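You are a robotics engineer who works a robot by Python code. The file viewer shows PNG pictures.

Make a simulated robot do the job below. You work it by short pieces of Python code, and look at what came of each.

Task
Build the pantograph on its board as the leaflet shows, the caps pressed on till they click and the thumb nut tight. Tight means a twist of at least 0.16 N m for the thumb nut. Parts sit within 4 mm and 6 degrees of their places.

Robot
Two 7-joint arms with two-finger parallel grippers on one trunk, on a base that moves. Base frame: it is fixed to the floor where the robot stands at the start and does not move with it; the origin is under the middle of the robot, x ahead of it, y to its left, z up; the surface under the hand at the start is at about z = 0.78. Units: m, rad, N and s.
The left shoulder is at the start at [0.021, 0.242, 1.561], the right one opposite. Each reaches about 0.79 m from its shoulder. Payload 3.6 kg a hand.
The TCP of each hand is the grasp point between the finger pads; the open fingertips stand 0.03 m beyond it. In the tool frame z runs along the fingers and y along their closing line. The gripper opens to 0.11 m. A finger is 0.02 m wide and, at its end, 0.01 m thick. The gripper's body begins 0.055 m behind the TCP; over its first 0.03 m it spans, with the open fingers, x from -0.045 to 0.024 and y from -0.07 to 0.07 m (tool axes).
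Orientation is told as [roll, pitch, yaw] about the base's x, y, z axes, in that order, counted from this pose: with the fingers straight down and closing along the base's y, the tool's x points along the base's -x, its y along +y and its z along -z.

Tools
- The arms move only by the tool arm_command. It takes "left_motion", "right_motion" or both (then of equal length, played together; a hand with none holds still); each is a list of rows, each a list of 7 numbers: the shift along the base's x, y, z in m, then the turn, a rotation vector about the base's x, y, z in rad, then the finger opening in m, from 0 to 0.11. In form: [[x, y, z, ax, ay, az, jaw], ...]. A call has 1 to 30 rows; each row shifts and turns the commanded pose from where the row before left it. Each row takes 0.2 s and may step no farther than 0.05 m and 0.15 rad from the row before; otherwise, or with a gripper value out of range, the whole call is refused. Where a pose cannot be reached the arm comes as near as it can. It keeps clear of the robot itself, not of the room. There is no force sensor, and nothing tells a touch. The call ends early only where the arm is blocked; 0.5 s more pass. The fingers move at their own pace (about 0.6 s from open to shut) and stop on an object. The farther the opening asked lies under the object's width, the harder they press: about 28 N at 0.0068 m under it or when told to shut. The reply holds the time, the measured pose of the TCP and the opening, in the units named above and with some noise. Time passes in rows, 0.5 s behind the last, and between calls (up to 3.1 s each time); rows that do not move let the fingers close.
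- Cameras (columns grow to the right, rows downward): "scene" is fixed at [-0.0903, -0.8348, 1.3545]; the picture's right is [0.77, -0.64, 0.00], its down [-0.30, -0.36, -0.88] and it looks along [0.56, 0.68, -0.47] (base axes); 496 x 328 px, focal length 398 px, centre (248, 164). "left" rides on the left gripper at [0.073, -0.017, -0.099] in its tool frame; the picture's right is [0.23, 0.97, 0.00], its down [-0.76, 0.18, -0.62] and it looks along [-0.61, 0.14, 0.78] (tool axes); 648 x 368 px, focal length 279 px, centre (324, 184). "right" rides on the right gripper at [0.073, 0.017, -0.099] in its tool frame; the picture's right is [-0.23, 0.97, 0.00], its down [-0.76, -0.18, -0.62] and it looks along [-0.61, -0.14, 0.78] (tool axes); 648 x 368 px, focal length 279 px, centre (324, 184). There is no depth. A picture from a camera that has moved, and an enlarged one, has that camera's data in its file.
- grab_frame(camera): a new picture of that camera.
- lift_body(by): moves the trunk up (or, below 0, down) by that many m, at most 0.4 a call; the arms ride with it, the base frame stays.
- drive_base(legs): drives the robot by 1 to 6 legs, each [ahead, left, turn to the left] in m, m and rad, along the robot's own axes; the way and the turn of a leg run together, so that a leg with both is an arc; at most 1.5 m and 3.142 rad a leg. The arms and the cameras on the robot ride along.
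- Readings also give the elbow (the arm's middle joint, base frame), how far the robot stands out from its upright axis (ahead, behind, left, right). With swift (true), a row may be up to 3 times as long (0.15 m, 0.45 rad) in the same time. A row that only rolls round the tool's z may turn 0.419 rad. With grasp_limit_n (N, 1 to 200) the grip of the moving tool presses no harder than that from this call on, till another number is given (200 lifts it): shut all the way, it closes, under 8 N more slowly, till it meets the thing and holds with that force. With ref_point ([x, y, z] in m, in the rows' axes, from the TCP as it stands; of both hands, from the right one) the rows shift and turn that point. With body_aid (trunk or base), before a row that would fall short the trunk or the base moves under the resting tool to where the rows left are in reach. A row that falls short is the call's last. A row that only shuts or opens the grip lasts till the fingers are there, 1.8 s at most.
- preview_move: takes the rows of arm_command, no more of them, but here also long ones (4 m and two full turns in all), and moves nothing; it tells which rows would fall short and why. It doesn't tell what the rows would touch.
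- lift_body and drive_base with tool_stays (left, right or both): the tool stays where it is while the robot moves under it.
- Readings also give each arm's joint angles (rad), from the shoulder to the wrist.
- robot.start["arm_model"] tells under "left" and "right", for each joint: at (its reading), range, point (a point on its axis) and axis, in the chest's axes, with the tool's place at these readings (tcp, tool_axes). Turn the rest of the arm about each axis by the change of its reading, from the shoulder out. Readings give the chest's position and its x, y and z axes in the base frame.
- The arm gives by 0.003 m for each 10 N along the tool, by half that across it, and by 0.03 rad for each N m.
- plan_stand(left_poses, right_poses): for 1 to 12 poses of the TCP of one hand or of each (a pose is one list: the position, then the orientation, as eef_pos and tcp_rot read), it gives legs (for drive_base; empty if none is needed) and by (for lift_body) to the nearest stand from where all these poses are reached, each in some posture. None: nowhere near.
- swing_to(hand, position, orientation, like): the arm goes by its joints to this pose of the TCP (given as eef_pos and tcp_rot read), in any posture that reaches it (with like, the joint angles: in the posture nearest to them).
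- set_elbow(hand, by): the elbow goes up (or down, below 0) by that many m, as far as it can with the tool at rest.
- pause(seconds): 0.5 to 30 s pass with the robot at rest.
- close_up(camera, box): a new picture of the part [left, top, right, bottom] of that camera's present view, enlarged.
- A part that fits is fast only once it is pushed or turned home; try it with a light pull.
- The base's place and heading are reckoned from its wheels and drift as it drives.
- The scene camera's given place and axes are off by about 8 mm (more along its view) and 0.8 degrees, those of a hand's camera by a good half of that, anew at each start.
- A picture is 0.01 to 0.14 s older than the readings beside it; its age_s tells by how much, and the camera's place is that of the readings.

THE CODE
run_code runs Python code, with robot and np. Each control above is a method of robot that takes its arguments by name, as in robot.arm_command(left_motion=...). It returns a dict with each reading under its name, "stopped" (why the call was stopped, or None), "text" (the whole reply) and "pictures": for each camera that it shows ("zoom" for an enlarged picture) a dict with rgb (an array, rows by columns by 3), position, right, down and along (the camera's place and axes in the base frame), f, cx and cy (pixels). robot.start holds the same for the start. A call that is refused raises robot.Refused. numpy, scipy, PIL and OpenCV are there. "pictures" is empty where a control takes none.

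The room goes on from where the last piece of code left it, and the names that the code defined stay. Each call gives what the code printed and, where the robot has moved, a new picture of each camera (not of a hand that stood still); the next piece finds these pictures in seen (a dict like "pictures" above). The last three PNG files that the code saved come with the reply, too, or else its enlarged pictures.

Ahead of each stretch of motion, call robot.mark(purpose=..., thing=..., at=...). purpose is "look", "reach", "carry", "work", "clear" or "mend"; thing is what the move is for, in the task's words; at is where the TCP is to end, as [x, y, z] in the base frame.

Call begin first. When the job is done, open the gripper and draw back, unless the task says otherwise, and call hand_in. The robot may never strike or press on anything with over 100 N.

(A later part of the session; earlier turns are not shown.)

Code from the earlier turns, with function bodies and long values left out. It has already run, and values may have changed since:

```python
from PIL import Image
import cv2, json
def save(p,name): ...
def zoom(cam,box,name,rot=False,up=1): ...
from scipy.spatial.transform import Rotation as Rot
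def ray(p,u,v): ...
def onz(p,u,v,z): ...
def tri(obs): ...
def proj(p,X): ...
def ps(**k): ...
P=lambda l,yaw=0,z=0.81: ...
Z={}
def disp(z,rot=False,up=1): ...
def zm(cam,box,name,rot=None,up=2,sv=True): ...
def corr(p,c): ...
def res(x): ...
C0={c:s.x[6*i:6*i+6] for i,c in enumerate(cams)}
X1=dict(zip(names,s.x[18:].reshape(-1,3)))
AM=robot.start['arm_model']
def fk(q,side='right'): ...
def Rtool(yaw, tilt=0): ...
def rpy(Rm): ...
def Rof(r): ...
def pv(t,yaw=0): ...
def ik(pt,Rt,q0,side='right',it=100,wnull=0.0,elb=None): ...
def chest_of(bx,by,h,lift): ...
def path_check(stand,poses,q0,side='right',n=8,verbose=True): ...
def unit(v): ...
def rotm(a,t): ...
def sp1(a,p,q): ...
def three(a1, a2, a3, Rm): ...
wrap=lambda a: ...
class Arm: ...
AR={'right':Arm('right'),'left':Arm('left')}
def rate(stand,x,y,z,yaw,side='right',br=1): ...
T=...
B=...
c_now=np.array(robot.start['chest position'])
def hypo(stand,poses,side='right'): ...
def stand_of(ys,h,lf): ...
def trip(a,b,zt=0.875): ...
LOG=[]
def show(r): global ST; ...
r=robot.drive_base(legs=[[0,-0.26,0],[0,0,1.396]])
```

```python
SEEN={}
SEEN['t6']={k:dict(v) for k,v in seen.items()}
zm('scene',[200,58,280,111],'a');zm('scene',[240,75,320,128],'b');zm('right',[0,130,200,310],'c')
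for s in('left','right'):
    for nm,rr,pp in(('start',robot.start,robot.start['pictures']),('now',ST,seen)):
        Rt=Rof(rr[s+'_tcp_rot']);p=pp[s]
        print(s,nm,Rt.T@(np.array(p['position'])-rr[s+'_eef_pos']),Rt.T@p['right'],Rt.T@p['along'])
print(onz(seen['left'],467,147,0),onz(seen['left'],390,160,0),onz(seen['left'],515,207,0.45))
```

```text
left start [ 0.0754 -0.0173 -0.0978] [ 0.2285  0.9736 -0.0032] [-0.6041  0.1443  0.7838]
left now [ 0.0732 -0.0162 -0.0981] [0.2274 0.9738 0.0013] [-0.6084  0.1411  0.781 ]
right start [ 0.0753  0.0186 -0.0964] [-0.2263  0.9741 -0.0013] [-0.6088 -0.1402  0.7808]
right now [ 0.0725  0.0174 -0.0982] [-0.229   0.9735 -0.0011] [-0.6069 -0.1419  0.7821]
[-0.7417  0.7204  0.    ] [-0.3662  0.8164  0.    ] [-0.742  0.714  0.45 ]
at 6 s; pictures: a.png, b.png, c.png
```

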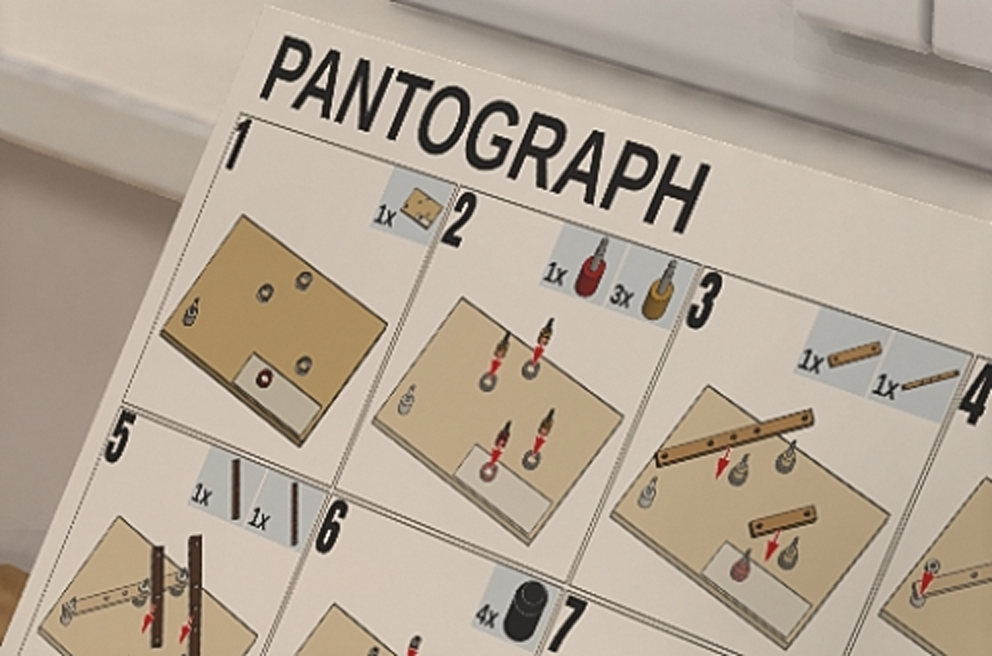

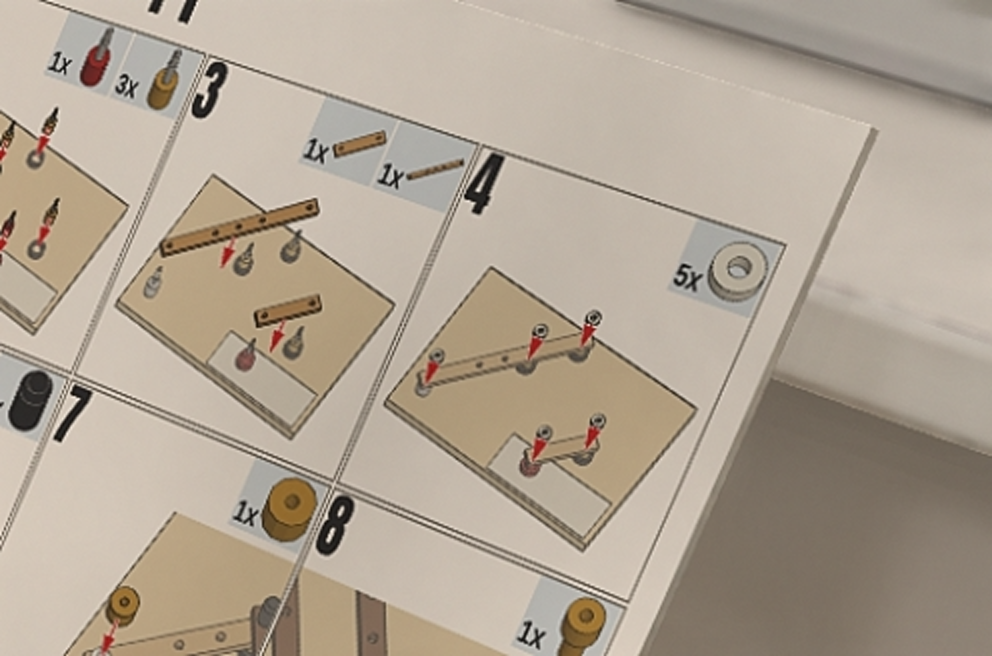

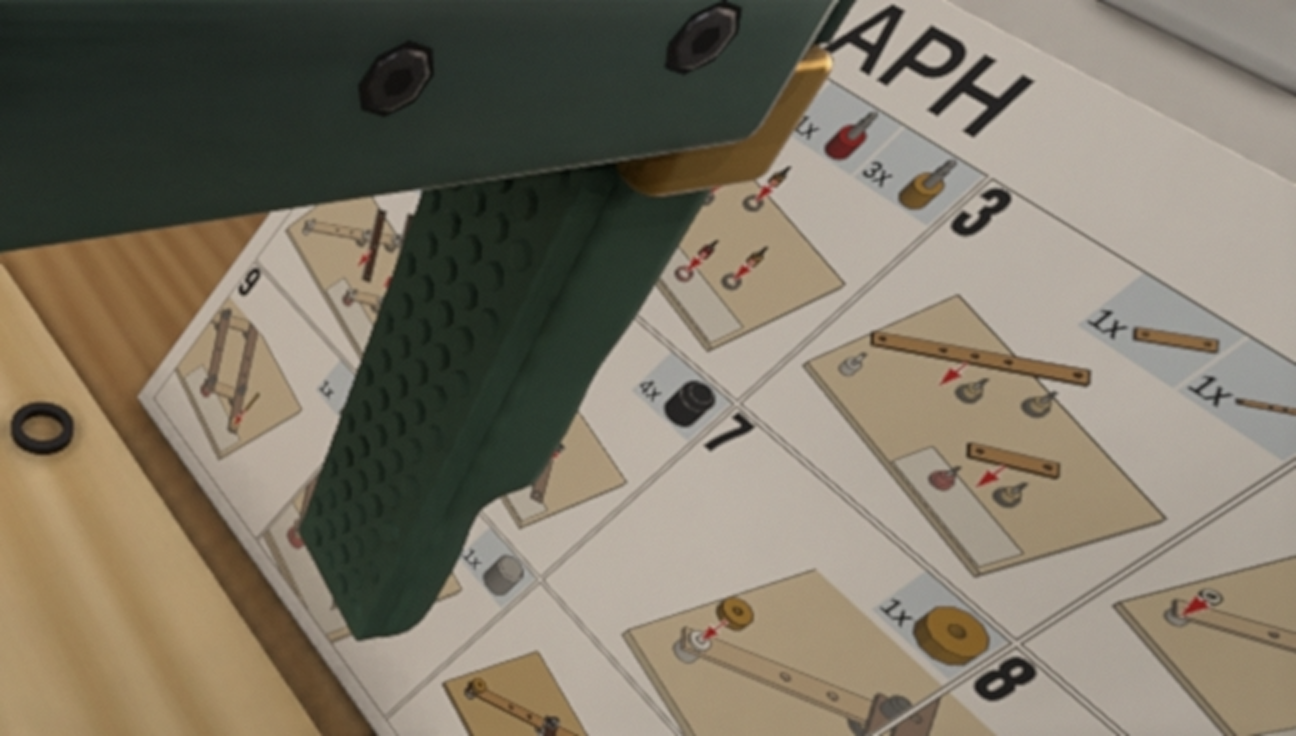

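```python
from scipy.ndimage import map_coordinates, gaussian_filter
# ---- nominal camera mounts (tool frame)
def mount(side):
    s=1 if side=='right' else -1
    t=np.array([0.073,0.017*s,-0.099]);al=unit([-0.607,-0.1415*s,0.782]);ri=unit([-0.2270*s,0.9739,0]);ri=unit(ri-al*(al@ri));dn=np.cross(al,ri)
    return t,np.array([ri,dn,al]).T
def camR(p):
    U,_,Vt=np.linalg.svd(np.array([p['right'],p['down'],p['along']],float).T);return U@Vt
def tool_of(p,side):
    t,Rm=mount(side);Rt=camR(p)@Rm.T;return np.array(p['position'])-Rt@t,Rt
def pose(side='right'):
    return tool_of(robot.grab_frame(camera=side)['pictures'][side],side)
CAL={'right':np.zeros(6),'left':np.zeros(6)}   # true mount = nominal + error (tool frame)
def shot(side,X,span=None,zoomf=6,up=1):
    """enlarged picture centred on world point X; keeps the tool pose"""
    g=robot.grab_frame(camera=side)['pictures'][side];H,W=g['rgb'].shape[:2]
    if side=='scene': base={k:g[k] for k in g if k!='rgb'};gg=corr({**base,'position':np.array(g['position'])},C0['scene'])
    else:
        tp,Rt=tool_of(g,side);gg=truecam(dict(side=side,tp=tp,Rt=Rt,f=g['f'],cx=g['cx'],cy=g['cy']))
    u,v=proj(gg,X)
    if span is not None:
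        d=(np.array(X)-gg['position'])@gg['along'];zoomf=min(6,max(1,H/(span*g['f']/d)))
    w,h=W/zoomf,H/zoomf;l=np.clip(u-w/2,0,W-w);t=np.clip(v-h/2,0,H-h)
    z=robot.close_up(camera=side,box=[int(round(l)),int(round(t)),int(round(l+w)),int(round(t+h))])['pictures']['zoom']
    s=dict(side=side,rgb=np.asarray(z['rgb']).astype(np.uint8),f=z['f'],cx=z['cx'],cy=z['cy'],epoch=EPOCH)
    if side=='scene': s['cam']={**gg,'f':z['f'],'cx':z['cx'],'cy':z['cy']}
    else: s['tp'],s['Rt']=tp,Rt
    return s
def truecam(s,cal=None):
    if s['side']=='scene': return s['cam']
    c=CAL[s['side']] if cal is None else cal[s['side']];t,Rm=mount(s['side'])
    Rc=s['Rt']@Rot.from_rotvec(c[3:]).as_matrix()@Rm
    return dict(position=s['tp']+s['Rt']@(t+c[:3]),right=Rc[:,0],down=Rc[:,1],along=Rc[:,2],f=s['f'],cx=s['cx'],cy=s['cy'])
def projN(p,X):
    d=np.atleast_2d(X)-p['position'];z=d@p['along']
    return np.c_[p['cx']+p['f']*(d@p['right'])/z,p['cy']+p['f']*(d@p['down'])/z]
EPOCH=1
def view(items,name,up=2,cols=1,crop=None):
    """items: list of (shot, [(points uv, colour)...]); hand pictures are turned upright"""
    ims=[]
    for s,ov in items:
        im=cv2.resize(s['rgb'],None,fx=up,fy=up,interpolation=cv2.INTER_CUBIC)
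        for uv,col in ov:
            for u,v in np.atleast_2d(uv):
                if np.isfinite(u) and abs(u)<1e4 and abs(v)<1e4: cv2.circle(im,(int(round((u*up-0.5)*16)),int(round((v*up-0.5)*16))),16,col,-1,cv2.LINE_AA,4)
        if s['side']!='scene': im=im[::-1,::-1]
        ims.append(im)
    H=max(i.shape[0] for i in ims);W=max(i.shape[1] for i in ims);rows=(len(ims)+cols-1)//cols
    out=np.zeros((H*rows,W*cols,3),np.uint8)
    for k,i in enumerate(ims): out[(k//cols)*H:(k//cols)*H+i.shape[0],(k%cols)*W:(k%cols)*W+i.shape[1]]=i
    Image.fromarray(out).save(name+'.png')
W0={k:v.copy() for k,v in X1.items()}
SH=[]
its=[]
for n in ['rA','rB','rC','rR']:
    for side in ['right','left']:
        s=shot(side,W0[n]);s['name']=n;s['stop']=1;SH.append(s);its.append((s,[(projN(truecam(s),W0[n]),(0,255,0))]))
view(its,'a',up=1,cols=2)
print(pose('right'),pose('left'))
```

```text
(array([0.3738, 0.0345, 1.1114]), array([[-0.1858, -0.9826, -0.0004],
       [-0.9826,  0.1858, -0.0017],
       [ 0.0018,  0.0001, -1.    ]])) (array([0.0126, 0.0921, 1.1275]), array([[-0.1833, -0.9831,  0.0009],
       [-0.9831,  0.1833, -0.0004],
       [ 0.0002, -0.0009, -1.    ]]))
at 6 s; pictures: a.png
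```

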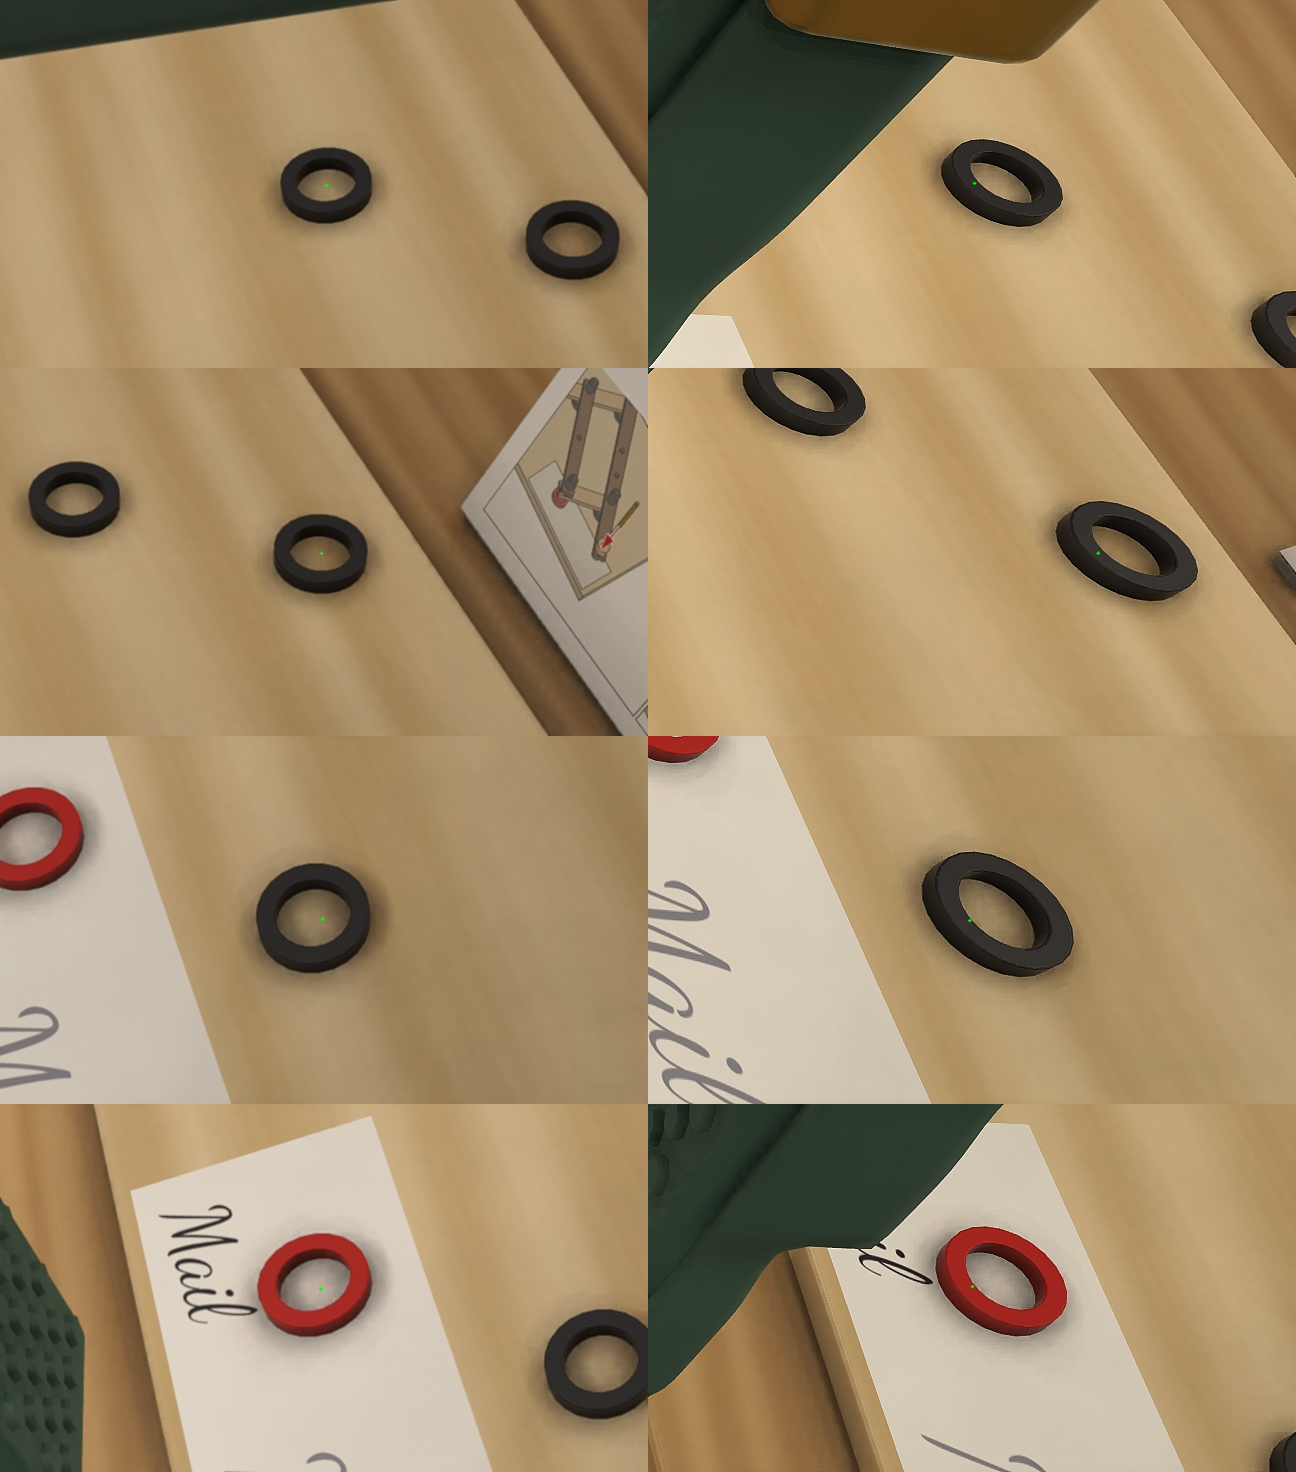

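```python
from scipy.spatial.transform import Slerp
CMD={}
for s in('left','right'):
    p,Rm=pose(s);CMD[s]=[p,Rm,0.11]
def dense(start,wps,blend=0.04,vmax=0.045,wmax=0.135):
    """wps: list of (pos,R,jaw). Dense path with rounded corners; turn and jaw spread along it."""
    P=[np.array(start[0])]+[np.array(w[0],float) for w in wps];Rs=[start[1]]+[w[1] for w in wps];J=[start[2]]+[w[2] for w in wps]
    n=len(P)-1;us=np.linspace(0,n,200*n+1)
    bl=blend if hasattr(blend,'__len__') else [blend]*(n-1)
    pos=np.array([np.interp(us,range(n+1),[p[k] for p in P]) for k in range(3)]).T
    for i in range(1,n):
        l0=np.linalg.norm(P[i]-P[i-1]);l1=np.linalg.norm(P[i+1]-P[i])
        if l0<1e-6 or l1<1e-6 or bl[i-1]<=0: continue
        a=min(0.5,bl[i-1]/l0);b=min(0.5,bl[i-1]/l1);A=P[i]+(P[i-1]-P[i])*a;B=P[i]+(P[i+1]-P[i])*b
        m=(us>=i-a)&(us<=i+b);t=np.where(us[m]<i,0.5*(us[m]-i+a)/a,0.5+0.5*(us[m]-i)/b)[:,None]
        pos[m]=(1-t)**2*A+2*t*(1-t)*P[i]+t**2*B
    rot=Slerp(range(n+1),Rot.from_matrix(np.array(Rs)))(us);jaw=np.interp(us,range(n+1),J)
    dp=np.linalg.norm(np.diff(pos,axis=0),axis=1);dr=(rot[1:]*rot[:-1].inv()).magnitude()
    return pos,rot,jaw,dp,dr
def rows_for(side,wps,blend=0.04,vmax=0.045,wmax=0.135,n=None,acc=0.018):
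    pos,rot,jaw,dp,dr=dense(CMD[side],wps,blend)
    vm=np.repeat(vmax,200) if hasattr(vmax,'__len__') else np.full(len(dp),vmax)
    ds=np.maximum(np.maximum(dp,dr*0.045/wmax),1e-7);lim=np.minimum(vm*ds/np.maximum(dp,1e-9),0.045)
    v=np.r_[0.0,np.minimum(lim[:-1],lim[1:]),0.0]
    for i in range(1,len(v)): v[i]=min(v[i],np.sqrt(v[i-1]**2+2*acc*ds[i-1]))
    for i in range(len(v)-2,-1,-1): v[i]=min(v[i],np.sqrt(v[i+1]**2+2*acc*ds[i]))
    T=np.r_[0,np.cumsum(2*ds/(v[:-1]+v[1:]))]
    N=max(int(np.ceil(T[-1]-1e-6)),1,n or 1)
    idx=np.interp(np.linspace(0,T[-1],N+1),T,np.arange(len(T)))
    Pp=np.array([np.interp(idx,np.arange(len(T)),pos[:,k]) for k in range(3)]).T
    Rr=Slerp(np.arange(len(T)),rot)(idx);Jj=np.interp(idx,np.arange(len(T)),jaw)
    return [[*map(float,Pp[i+1]-Pp[i]),*map(float,(Rr[i+1]*Rr[i].inv()).as_rotvec()),float(np.clip(Jj[i+1],0,0.11))] for i in range(N)]
def report(side='right'):
    p,Rm=pose(side);e=Rot.from_matrix(Rm@CMD[side][1].T).as_rotvec()
    print(side,'at',p,'rpy',np.degrees(rpy(Rm)).round(2),'err mm',((p-CMD[side][0])*1000).round(2),'err mrad',(e*1000).round(1));return p,Rm
def go(wps,side='right',preview=False,quiet=False,kw={},**k):
    rows=rows_for(side,wps,**k)
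    if len(rows)>30: raise Exception('too long %d'%len(rows))
    pv=robot.preview_move(**{side+'_motion':rows})['text']
    if preview or 'every row' not in pv: print(len(rows),'rows; preview:',pv);return None
    r=robot.arm_command(**{side+'_motion':rows},**kw)
    CMD[side]=[np.array(wps[-1][0],float),wps[-1][1],wps[-1][2]]
    global ST;ST=r;LOG.append({k:v for k,v in r.items() if k not in('pictures','text')})
    if r['stopped']: print('STOPPED',r['text'])
    print('t',r['time'],'rows',len(rows),'gap',r[side+'_finger_gap'],'q',r[side+'_joint angles'],'el',r[side+'_elbow'],'chest',r['chest position'])
    report(side);return r
RY=lambda deg,tilt=0:Rtool(np.radians(deg),np.radians(tilt))
wr=[([0.52,-0.20,1.112],RY(30),0.07),([0.67,-0.485,1.112],RY(-20),0.04)]
wl=[([0.13,0.217,1.112],RY(0,57),0.11)]
rr_=rows_for('right',wr,blend=0.15);rl_=rows_for('left',wl,n=len(rr_));print(len(rr_),len(rl_))
print(robot.preview_move(left_motion=rl_,right_motion=rr_)['text'])
for lf,z in[(0,1.112),(-0.42,0.932)]:
    c,Rc=chest_of(0,-0.256,1.386,lf)
    sol=[(round(np.degrees(p)),np.round(q,2),round(mg,2)) for p,q,e,mg in AR['left'].all(Rc.T@(np.array([0.13,0.217,z])-c),Rc.T@RY(0,57),np.radians(np.arange(-90,91,30))) if q[5]<0]
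    print(lf,sol)
```

```text
16 16
every row is in reach
0 [(-30, array([ 0.5 , -0.34,  0.24,  0.83,  1.04, -1.45, -1.25]), np.float64(0.06)), (0, array([ 0.5 , -0.14, -0.24,  0.83,  1.38, -1.25, -1.16]), np.float64(0.26)), (30, array([ 0.6 ,  0.04, -0.72,  0.83,  1.72, -1.  , -1.15]), np.float64(0.44)), (60, array([ 0.77,  0.15, -1.22,  0.83,  2.16, -0.75, -1.27]), np.float64(0.56)), (90, array([ 0.97,  0.17, -1.74,  0.83,  2.82, -0.56, -1.6 ]), np.float64(0.04))]
-0.42 [(0, array([ 0.58, -0.16, -0.23,  1.56,  1.46, -1.89, -0.23]), np.float64(0.25)), (30, array([ 0.73,  0.16, -0.62,  1.56,  1.6 , -1.47, -0.21]), np.float64(0.57)), (60, array([ 1.  ,  0.4 , -1.09,  1.56,  1.76, -1.01, -0.26]), np.float64(0.8)), (90, array([ 1.38,  0.47, -1.64,  1.56,  2.06, -0.57, -0.46]), np.float64(0.81))]
at 6 s; pictures: scene
```

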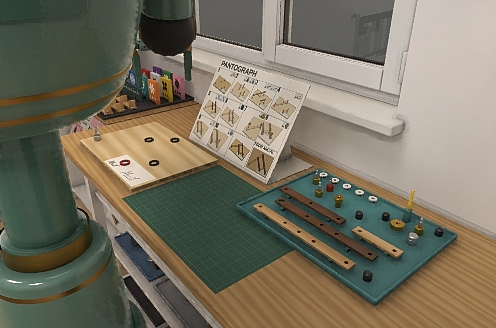

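```python
robot.mark(purpose='reach',thing='brass pin',at=[0.716,-0.501,0.815])
r=robot.arm_command(left_motion=rl_,right_motion=rr_);show(r)
CMD['right']=[np.array(wr[-1][0]),wr[-1][1],wr[-1][2]];CMD['left']=[np.array(wl[-1][0]),wl[-1][1],wl[-1][2]]
report('right');report('left')
```

```text
t 10.0 stopped None
left [0.1309, 0.2171, 1.1134] [0.002, -0.992, -0.004] 0.11 q [0.607, 0.052, -0.752, 0.841, 1.74, -0.988, -1.145] el [-0.1935, -0.0008, 1.3187]
right [0.6711, -0.4861, 1.1144] [-0.001, 0.001, -0.352] 0.04 q [-0.155, 0.524, 1.866, 1.11, 2.47, 2.032, 2.372] el [0.4081, -0.361, 1.3093]
base [-0.0035, -0.2594, 1.38] chest [-0.0018, -0.2543, 1.5615]
right at [ 0.6695 -0.4855  1.114 ] rpy [ -0.09  -0.   -20.08] err mm [-0.53 -0.47  2.03] err mrad [-1.5  0.5 -1.4]
left at [0.129  0.2162 1.1116] rpy [  0.18 -56.93  -0.15] err mm [-1.01 -0.81 -0.41] err mrad [1.7 1.2 0. ]
at 10 s; pictures: scene, right, left
```

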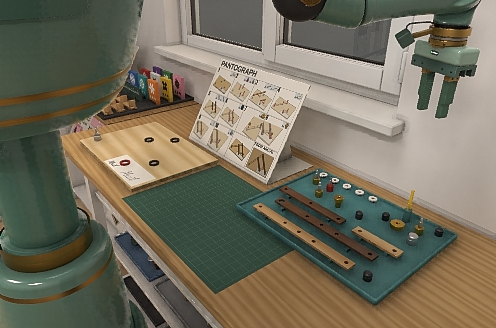

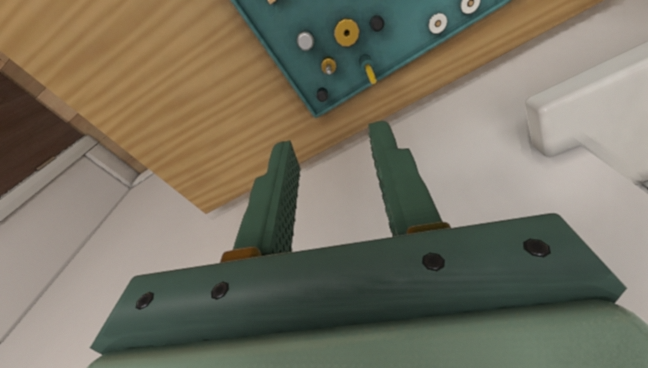

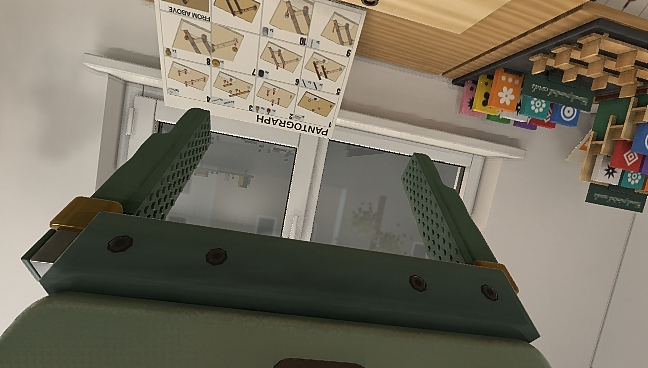

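```python
its=[]
for n in ['W4','W5','nut','weight','cap3','cap4','pin3']:
    s=shot('right',W0[n]);s['name']=n;s['stop']=2;SH.append(s);its.append((s,[(projN(truecam(s),W0[n]),(0,255,0))]))
tp,Rt=pose()
FS=[]
s=shot('right',tp+Rt@np.array([0,0,0.03]),zoomf=4);s['gap']=0.04;FS.append(s)
view(its+[(s,[(projN(truecam(s),[tp+Rt@np.array([x,y,0.03]) for x in(-.01,.01) for y in(-.02,.02)]),(255,0,0))])],'a',up=1,cols=2)
zm('scene',[340,20,490,150],'s_sill');zm('right',[486,40,648,190],'r_sill')
```

```text
at 10 s; pictures: a.png, s_sill.png, r_sill.png
```

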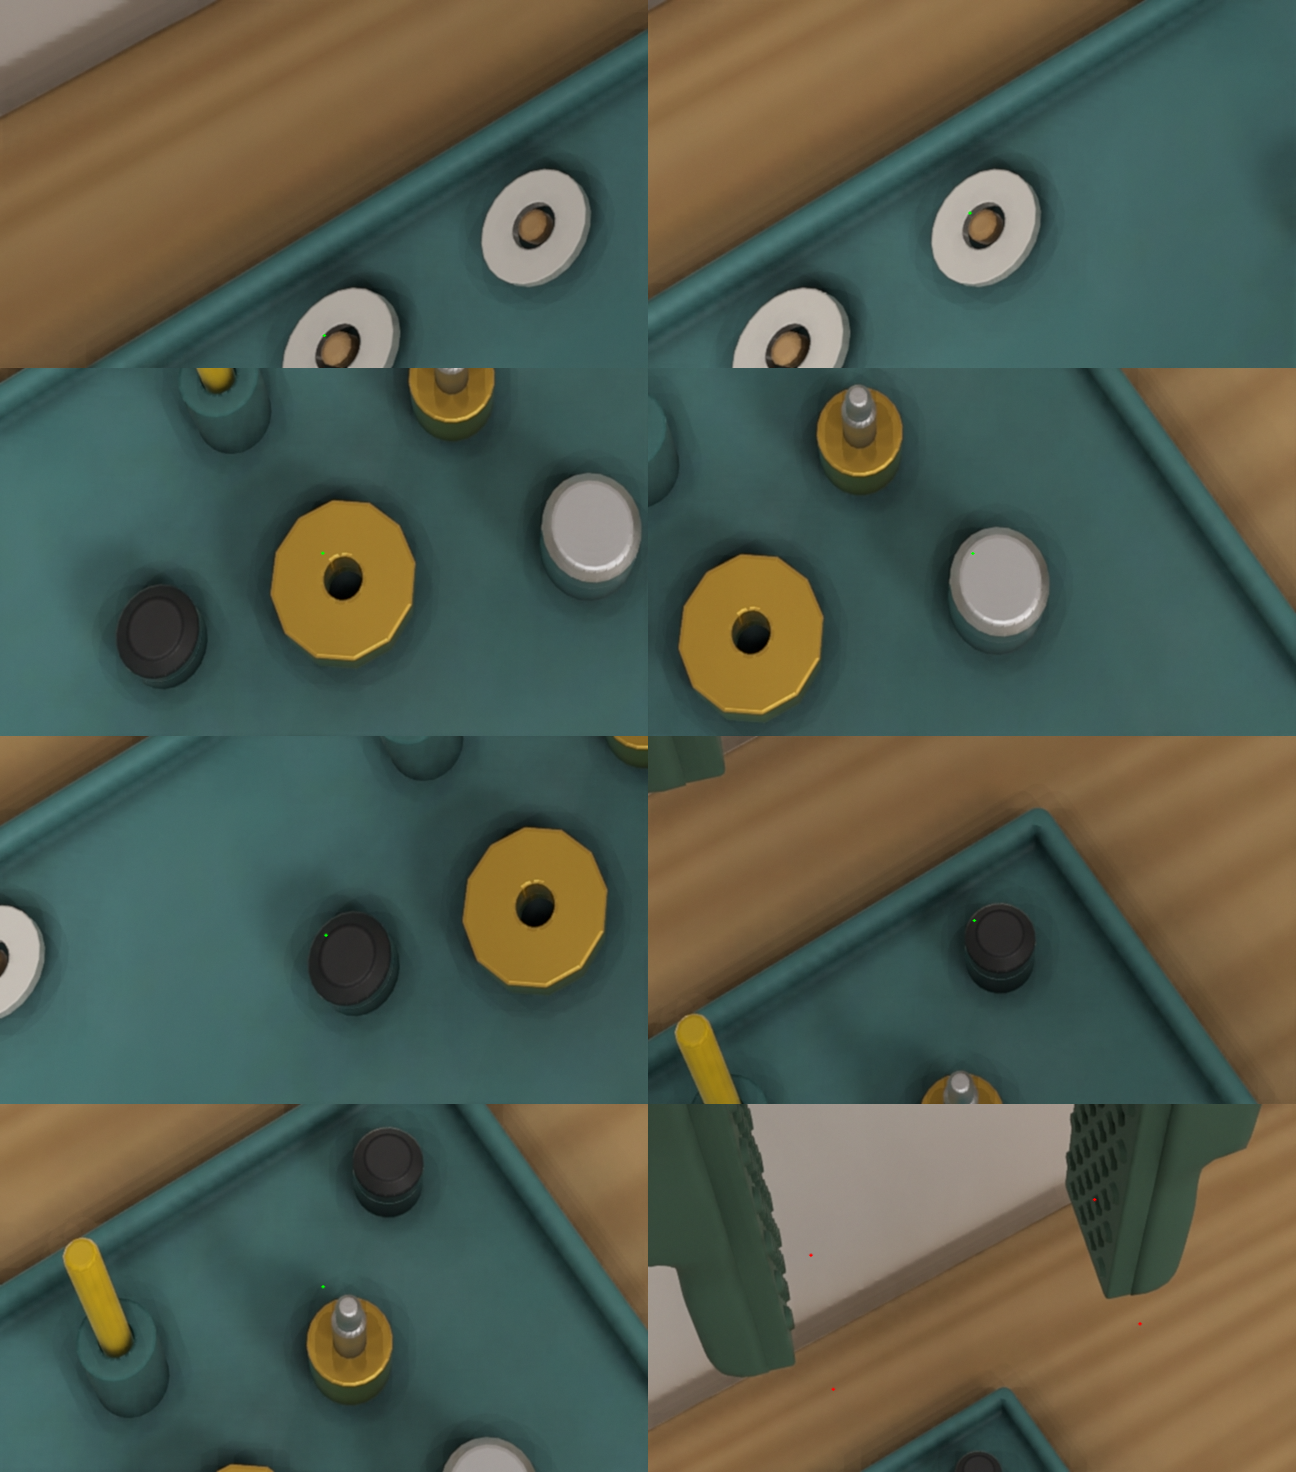

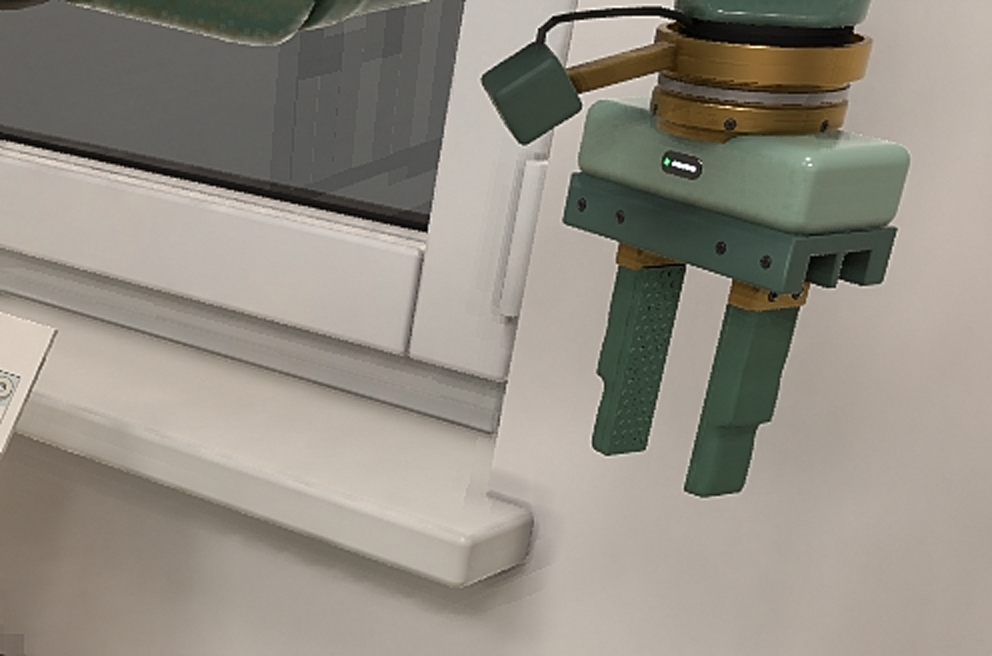

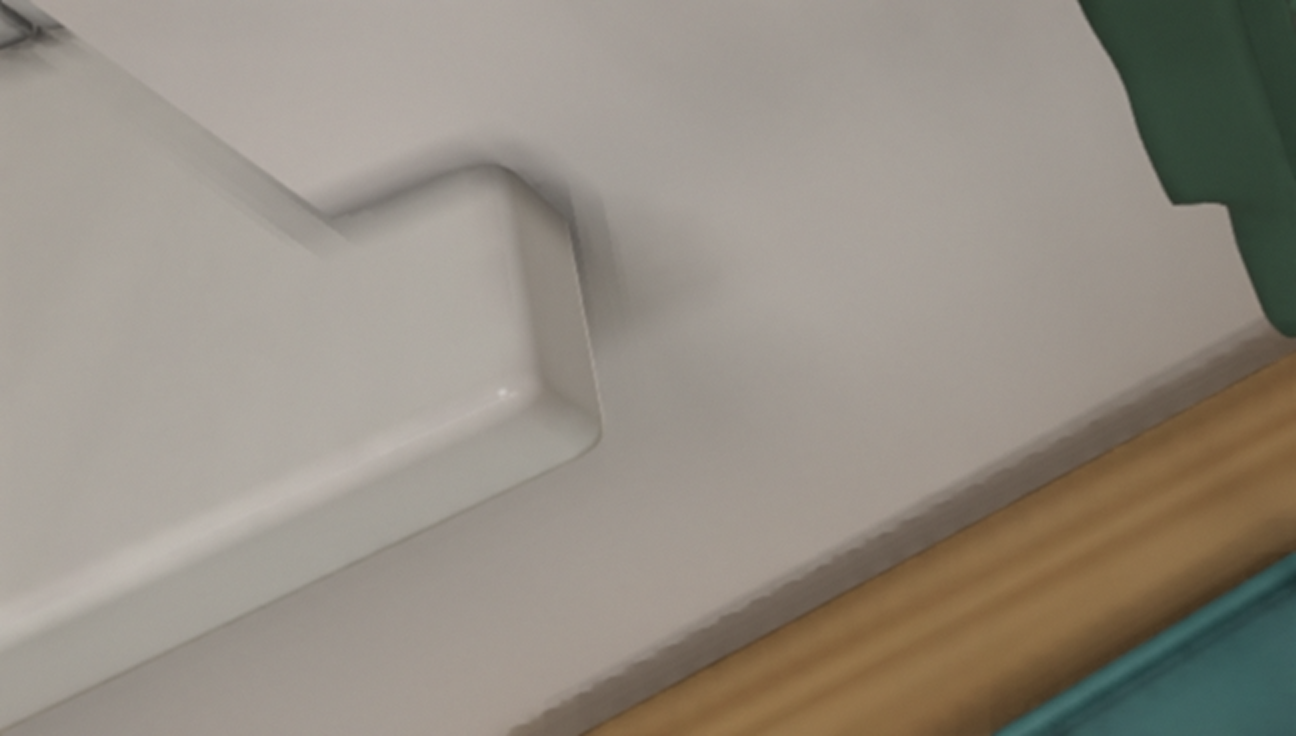

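```python
qs=corr(Z['s_sill'],C0['scene'])
print(tri([(qs,466,545),(Z['r_sill'],535,395)]),tri([(qs,464,586),(Z['r_sill'],598,440)]))
tp,Rt=pose()
its=[]
for sg in(1,-1):
    s=shot('right',tp+Rt@np.array([0,sg*0.02,0.03]));s['gap']=0.04;FS.append(s);its.append((s,[]))
view(its,'a',up=2,cols=1)
```

```text
(array([ 0.804 , -0.3373,  0.9692]), [0.000147635583367665, 0.0001476355833677027]) (array([ 0.8054, -0.3379,  0.9469]), [0.001246392692766766, 0.001246392692766808])
at 10 s; pictures: a.png
```

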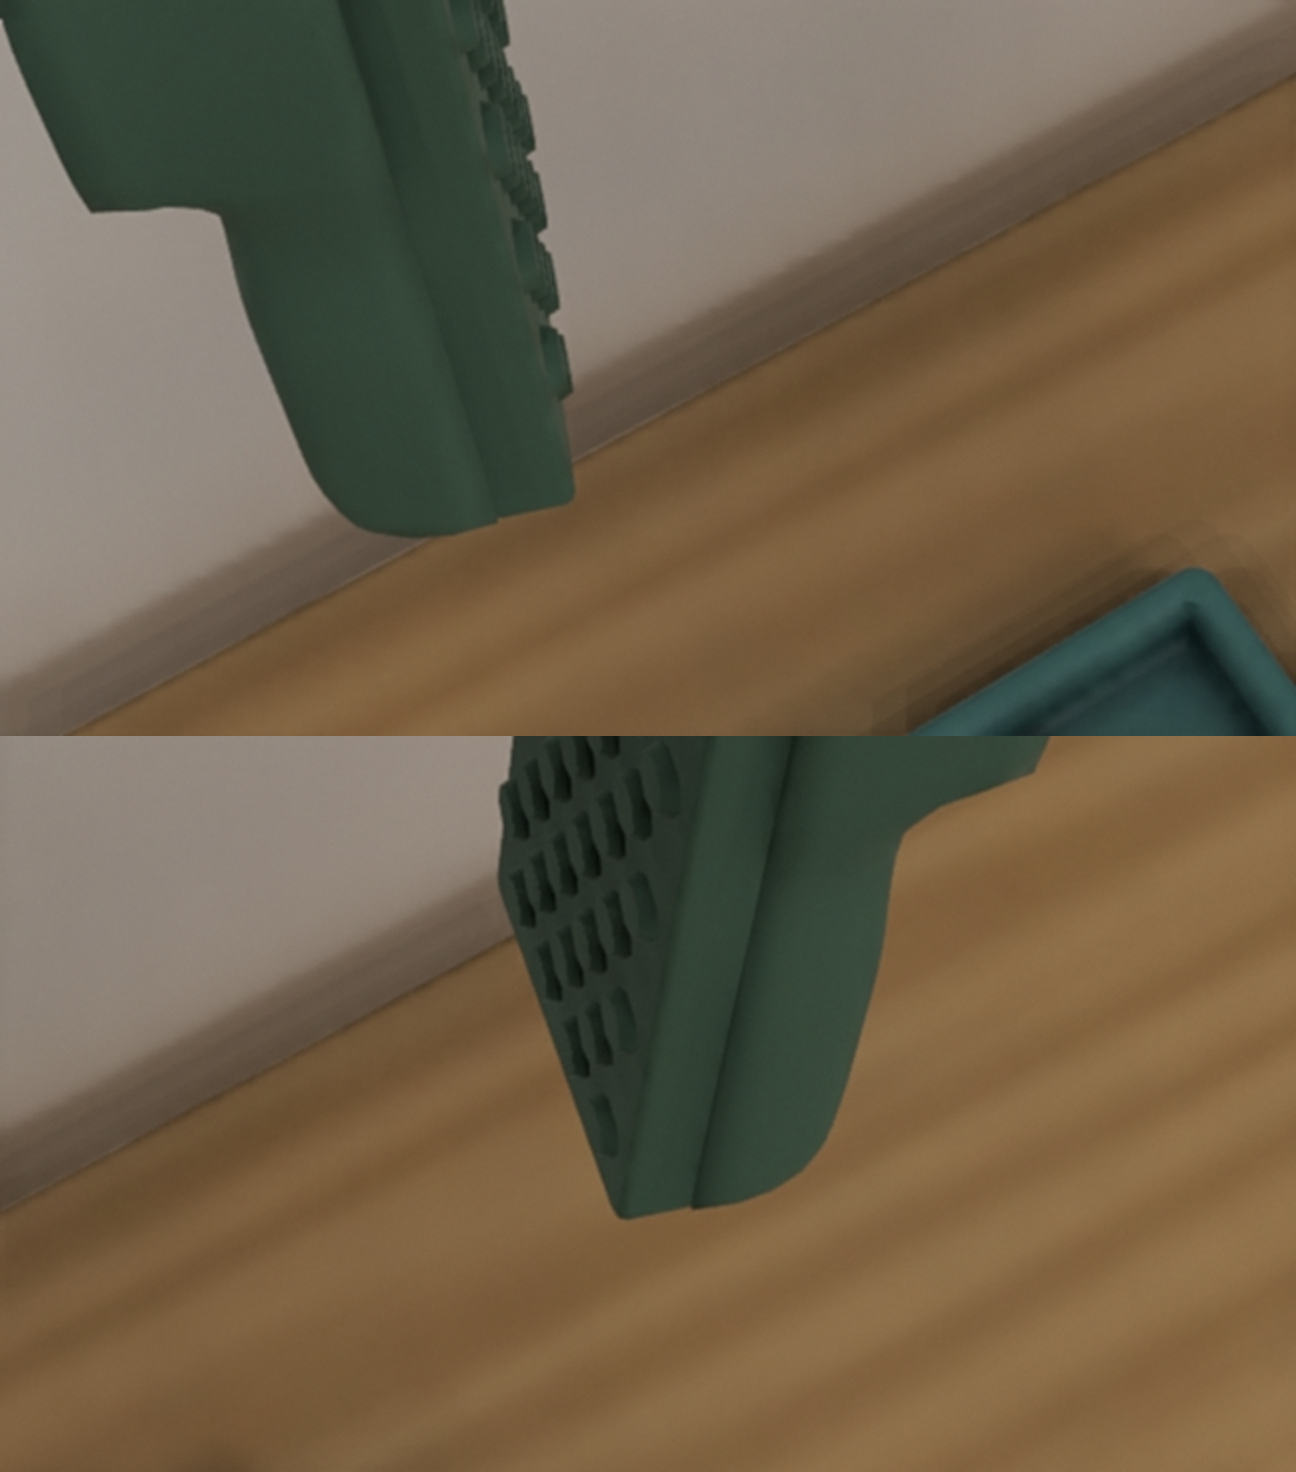

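```python
r=robot.lift_body(by=-0.18);show(r);print(r['chest axes'])
report('right');report('left')
its=[]
for n in ['W4','W5','nut','weight','cap3','cap4','pin3']:
    s=shot('right',W0[n],span=0.07);s['name']=n;s['stop']=3;SH.append(s);its.append((s,[(projN(truecam(s),W0[n]),(0,255,0))]))
view(its,'a',up=1,cols=2)
```

```text
t 12.8 stopped None
left [0.1312, 0.2163, 0.9322] [0.004, -0.994, -0.002] 0.11 q [0.543, -0.003, -0.546, 0.915, 1.56, -1.105, -1.093] el [-0.1837, -0.0128, 1.1228]
right [0.6708, -0.4872, 0.9335] [-0.002, -0.001, -0.348] 0.04 q [0.274, 0.74, 2.347, 1.093, 1.887, 1.815, 2.058] el [0.4712, -0.2794, 1.1676]
base [-0.0035, -0.2594, 1.38] chest [0.0009, -0.2463, 1.381]
[[0.1854, 0.9822, -0.0295], [-0.9826, 0.1855, 0.0002], [0.0057, 0.0289, 0.9996]]
right at [ 0.6692 -0.4855  0.9323] rpy [ -0.14  -0.12 -19.97] err mm [  -0.79   -0.51 -179.71] err mrad [-3.  -1.1  0.5]
left at [0.1297 0.2166 0.9331] rpy [  0.1  -57.03  -0.21] err mm [  -0.28   -0.39 -178.93] err mrad [ 0.9 -0.5 -2.3]
at 13 s; pictures: scene, right, left, a.png
```

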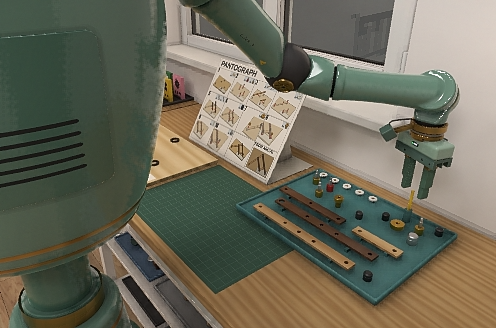

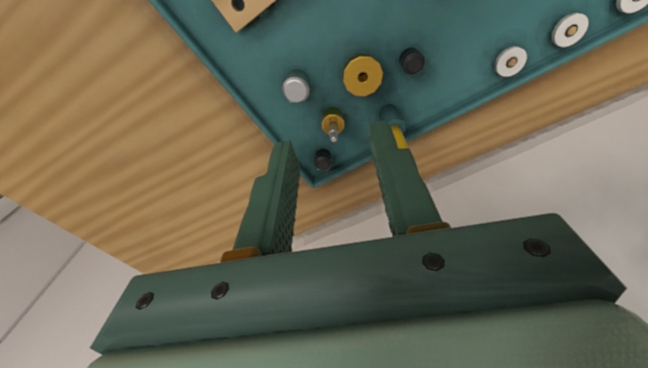

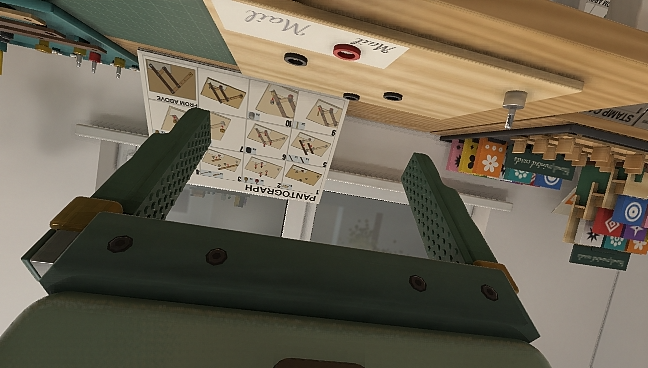

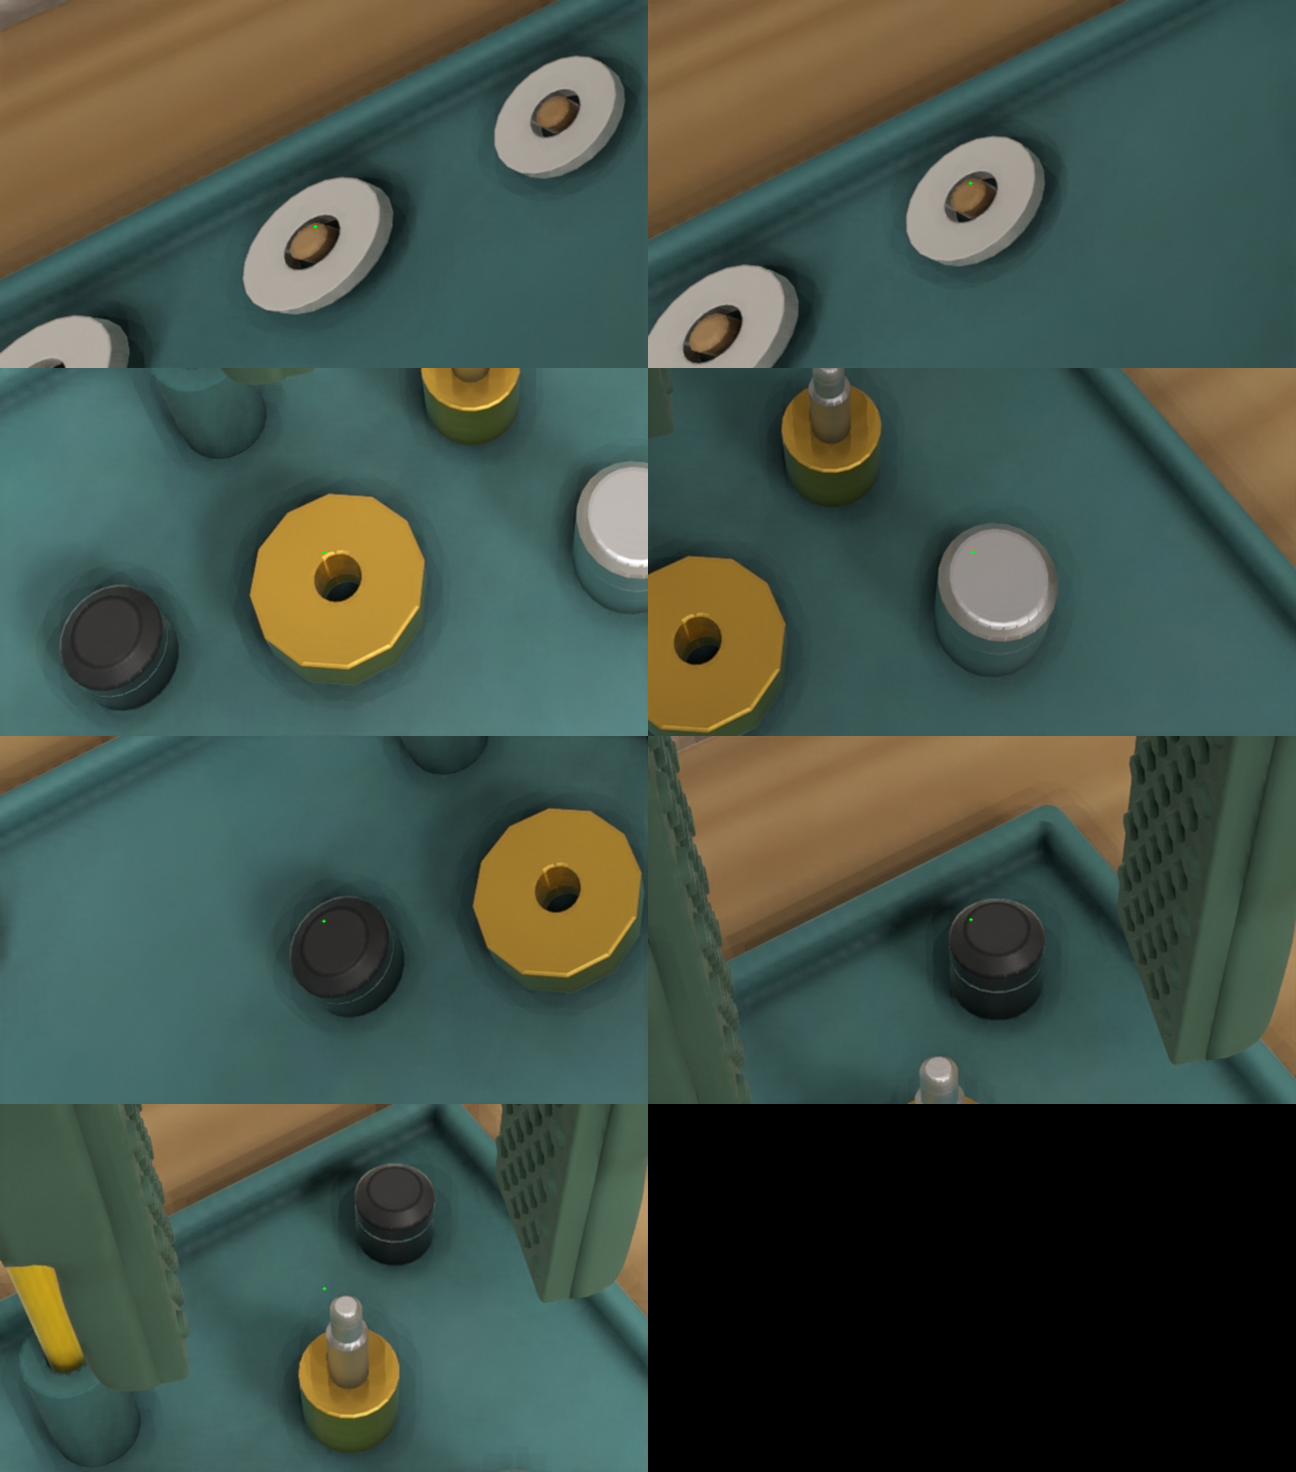

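```python
CMD['right'][0]=CMD['right'][0]+[0,0,-0.18];CMD['left'][0]=CMD['left'][0]+[0,0,-0.18]
qsc=corr({k:(np.array(v) if k in('position','right','down','along') else v) for k,v in seen['scene'].items()},C0['scene'])
def axdist(p,u,v,ax):
    o,d=ray(p,u,v);d2=d[:2]/np.linalg.norm(d[:2]);w=np.array(ax)-o[:2];t=(w@d2)/np.linalg.norm(d[:2])
    return round(float(d2[0]*w[1]-d2[1]*w[0]),4),o+t*d
for u,v in [(165,20),(162,80),(152,150),(146,190),(135,215),(110,236),(120,270),(130,320)]:
    print((u,v),axdist(qsc,u,v,[-0.002,-0.255]))
z=zm('scene',[360,50,490,210],'s_wrist')
its=[]
for n in ['rA','rB','rC','rR','pivtop']:
    s=shot('left',W0[n]-[0,0,0.015*(n=='pivtop')]);s['name']=n;s['stop']=3;SH.append(s);its.append((s,[(projN(truecam(s),W0[n]),(0,255,0))]))
view(its,'a',up=1,cols=2)
```

```text
(165, 20) (0.2097, array([ 0.183 , -0.3536,  1.2779]))
(162, 80) (0.1989, array([ 0.1753, -0.345 ,  1.2001]))
(152, 150) (0.1748, array([ 0.1572, -0.3273,  1.0935]))
(146, 190) (0.1587, array([ 0.1444, -0.3164,  1.0238]))
(135, 215) (0.1367, array([ 0.126 , -0.3029,  0.9772]))
(110, 236) (0.093, array([ 0.0874, -0.2809,  0.9404]))
(120, 270) (0.0987, array([ 0.0926, -0.2834,  0.8662]))
(130, 320) (0.1001, array([ 0.0938, -0.284 ,  0.7438]))
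at 13 s; pictures: s_wrist.png, a.png
```

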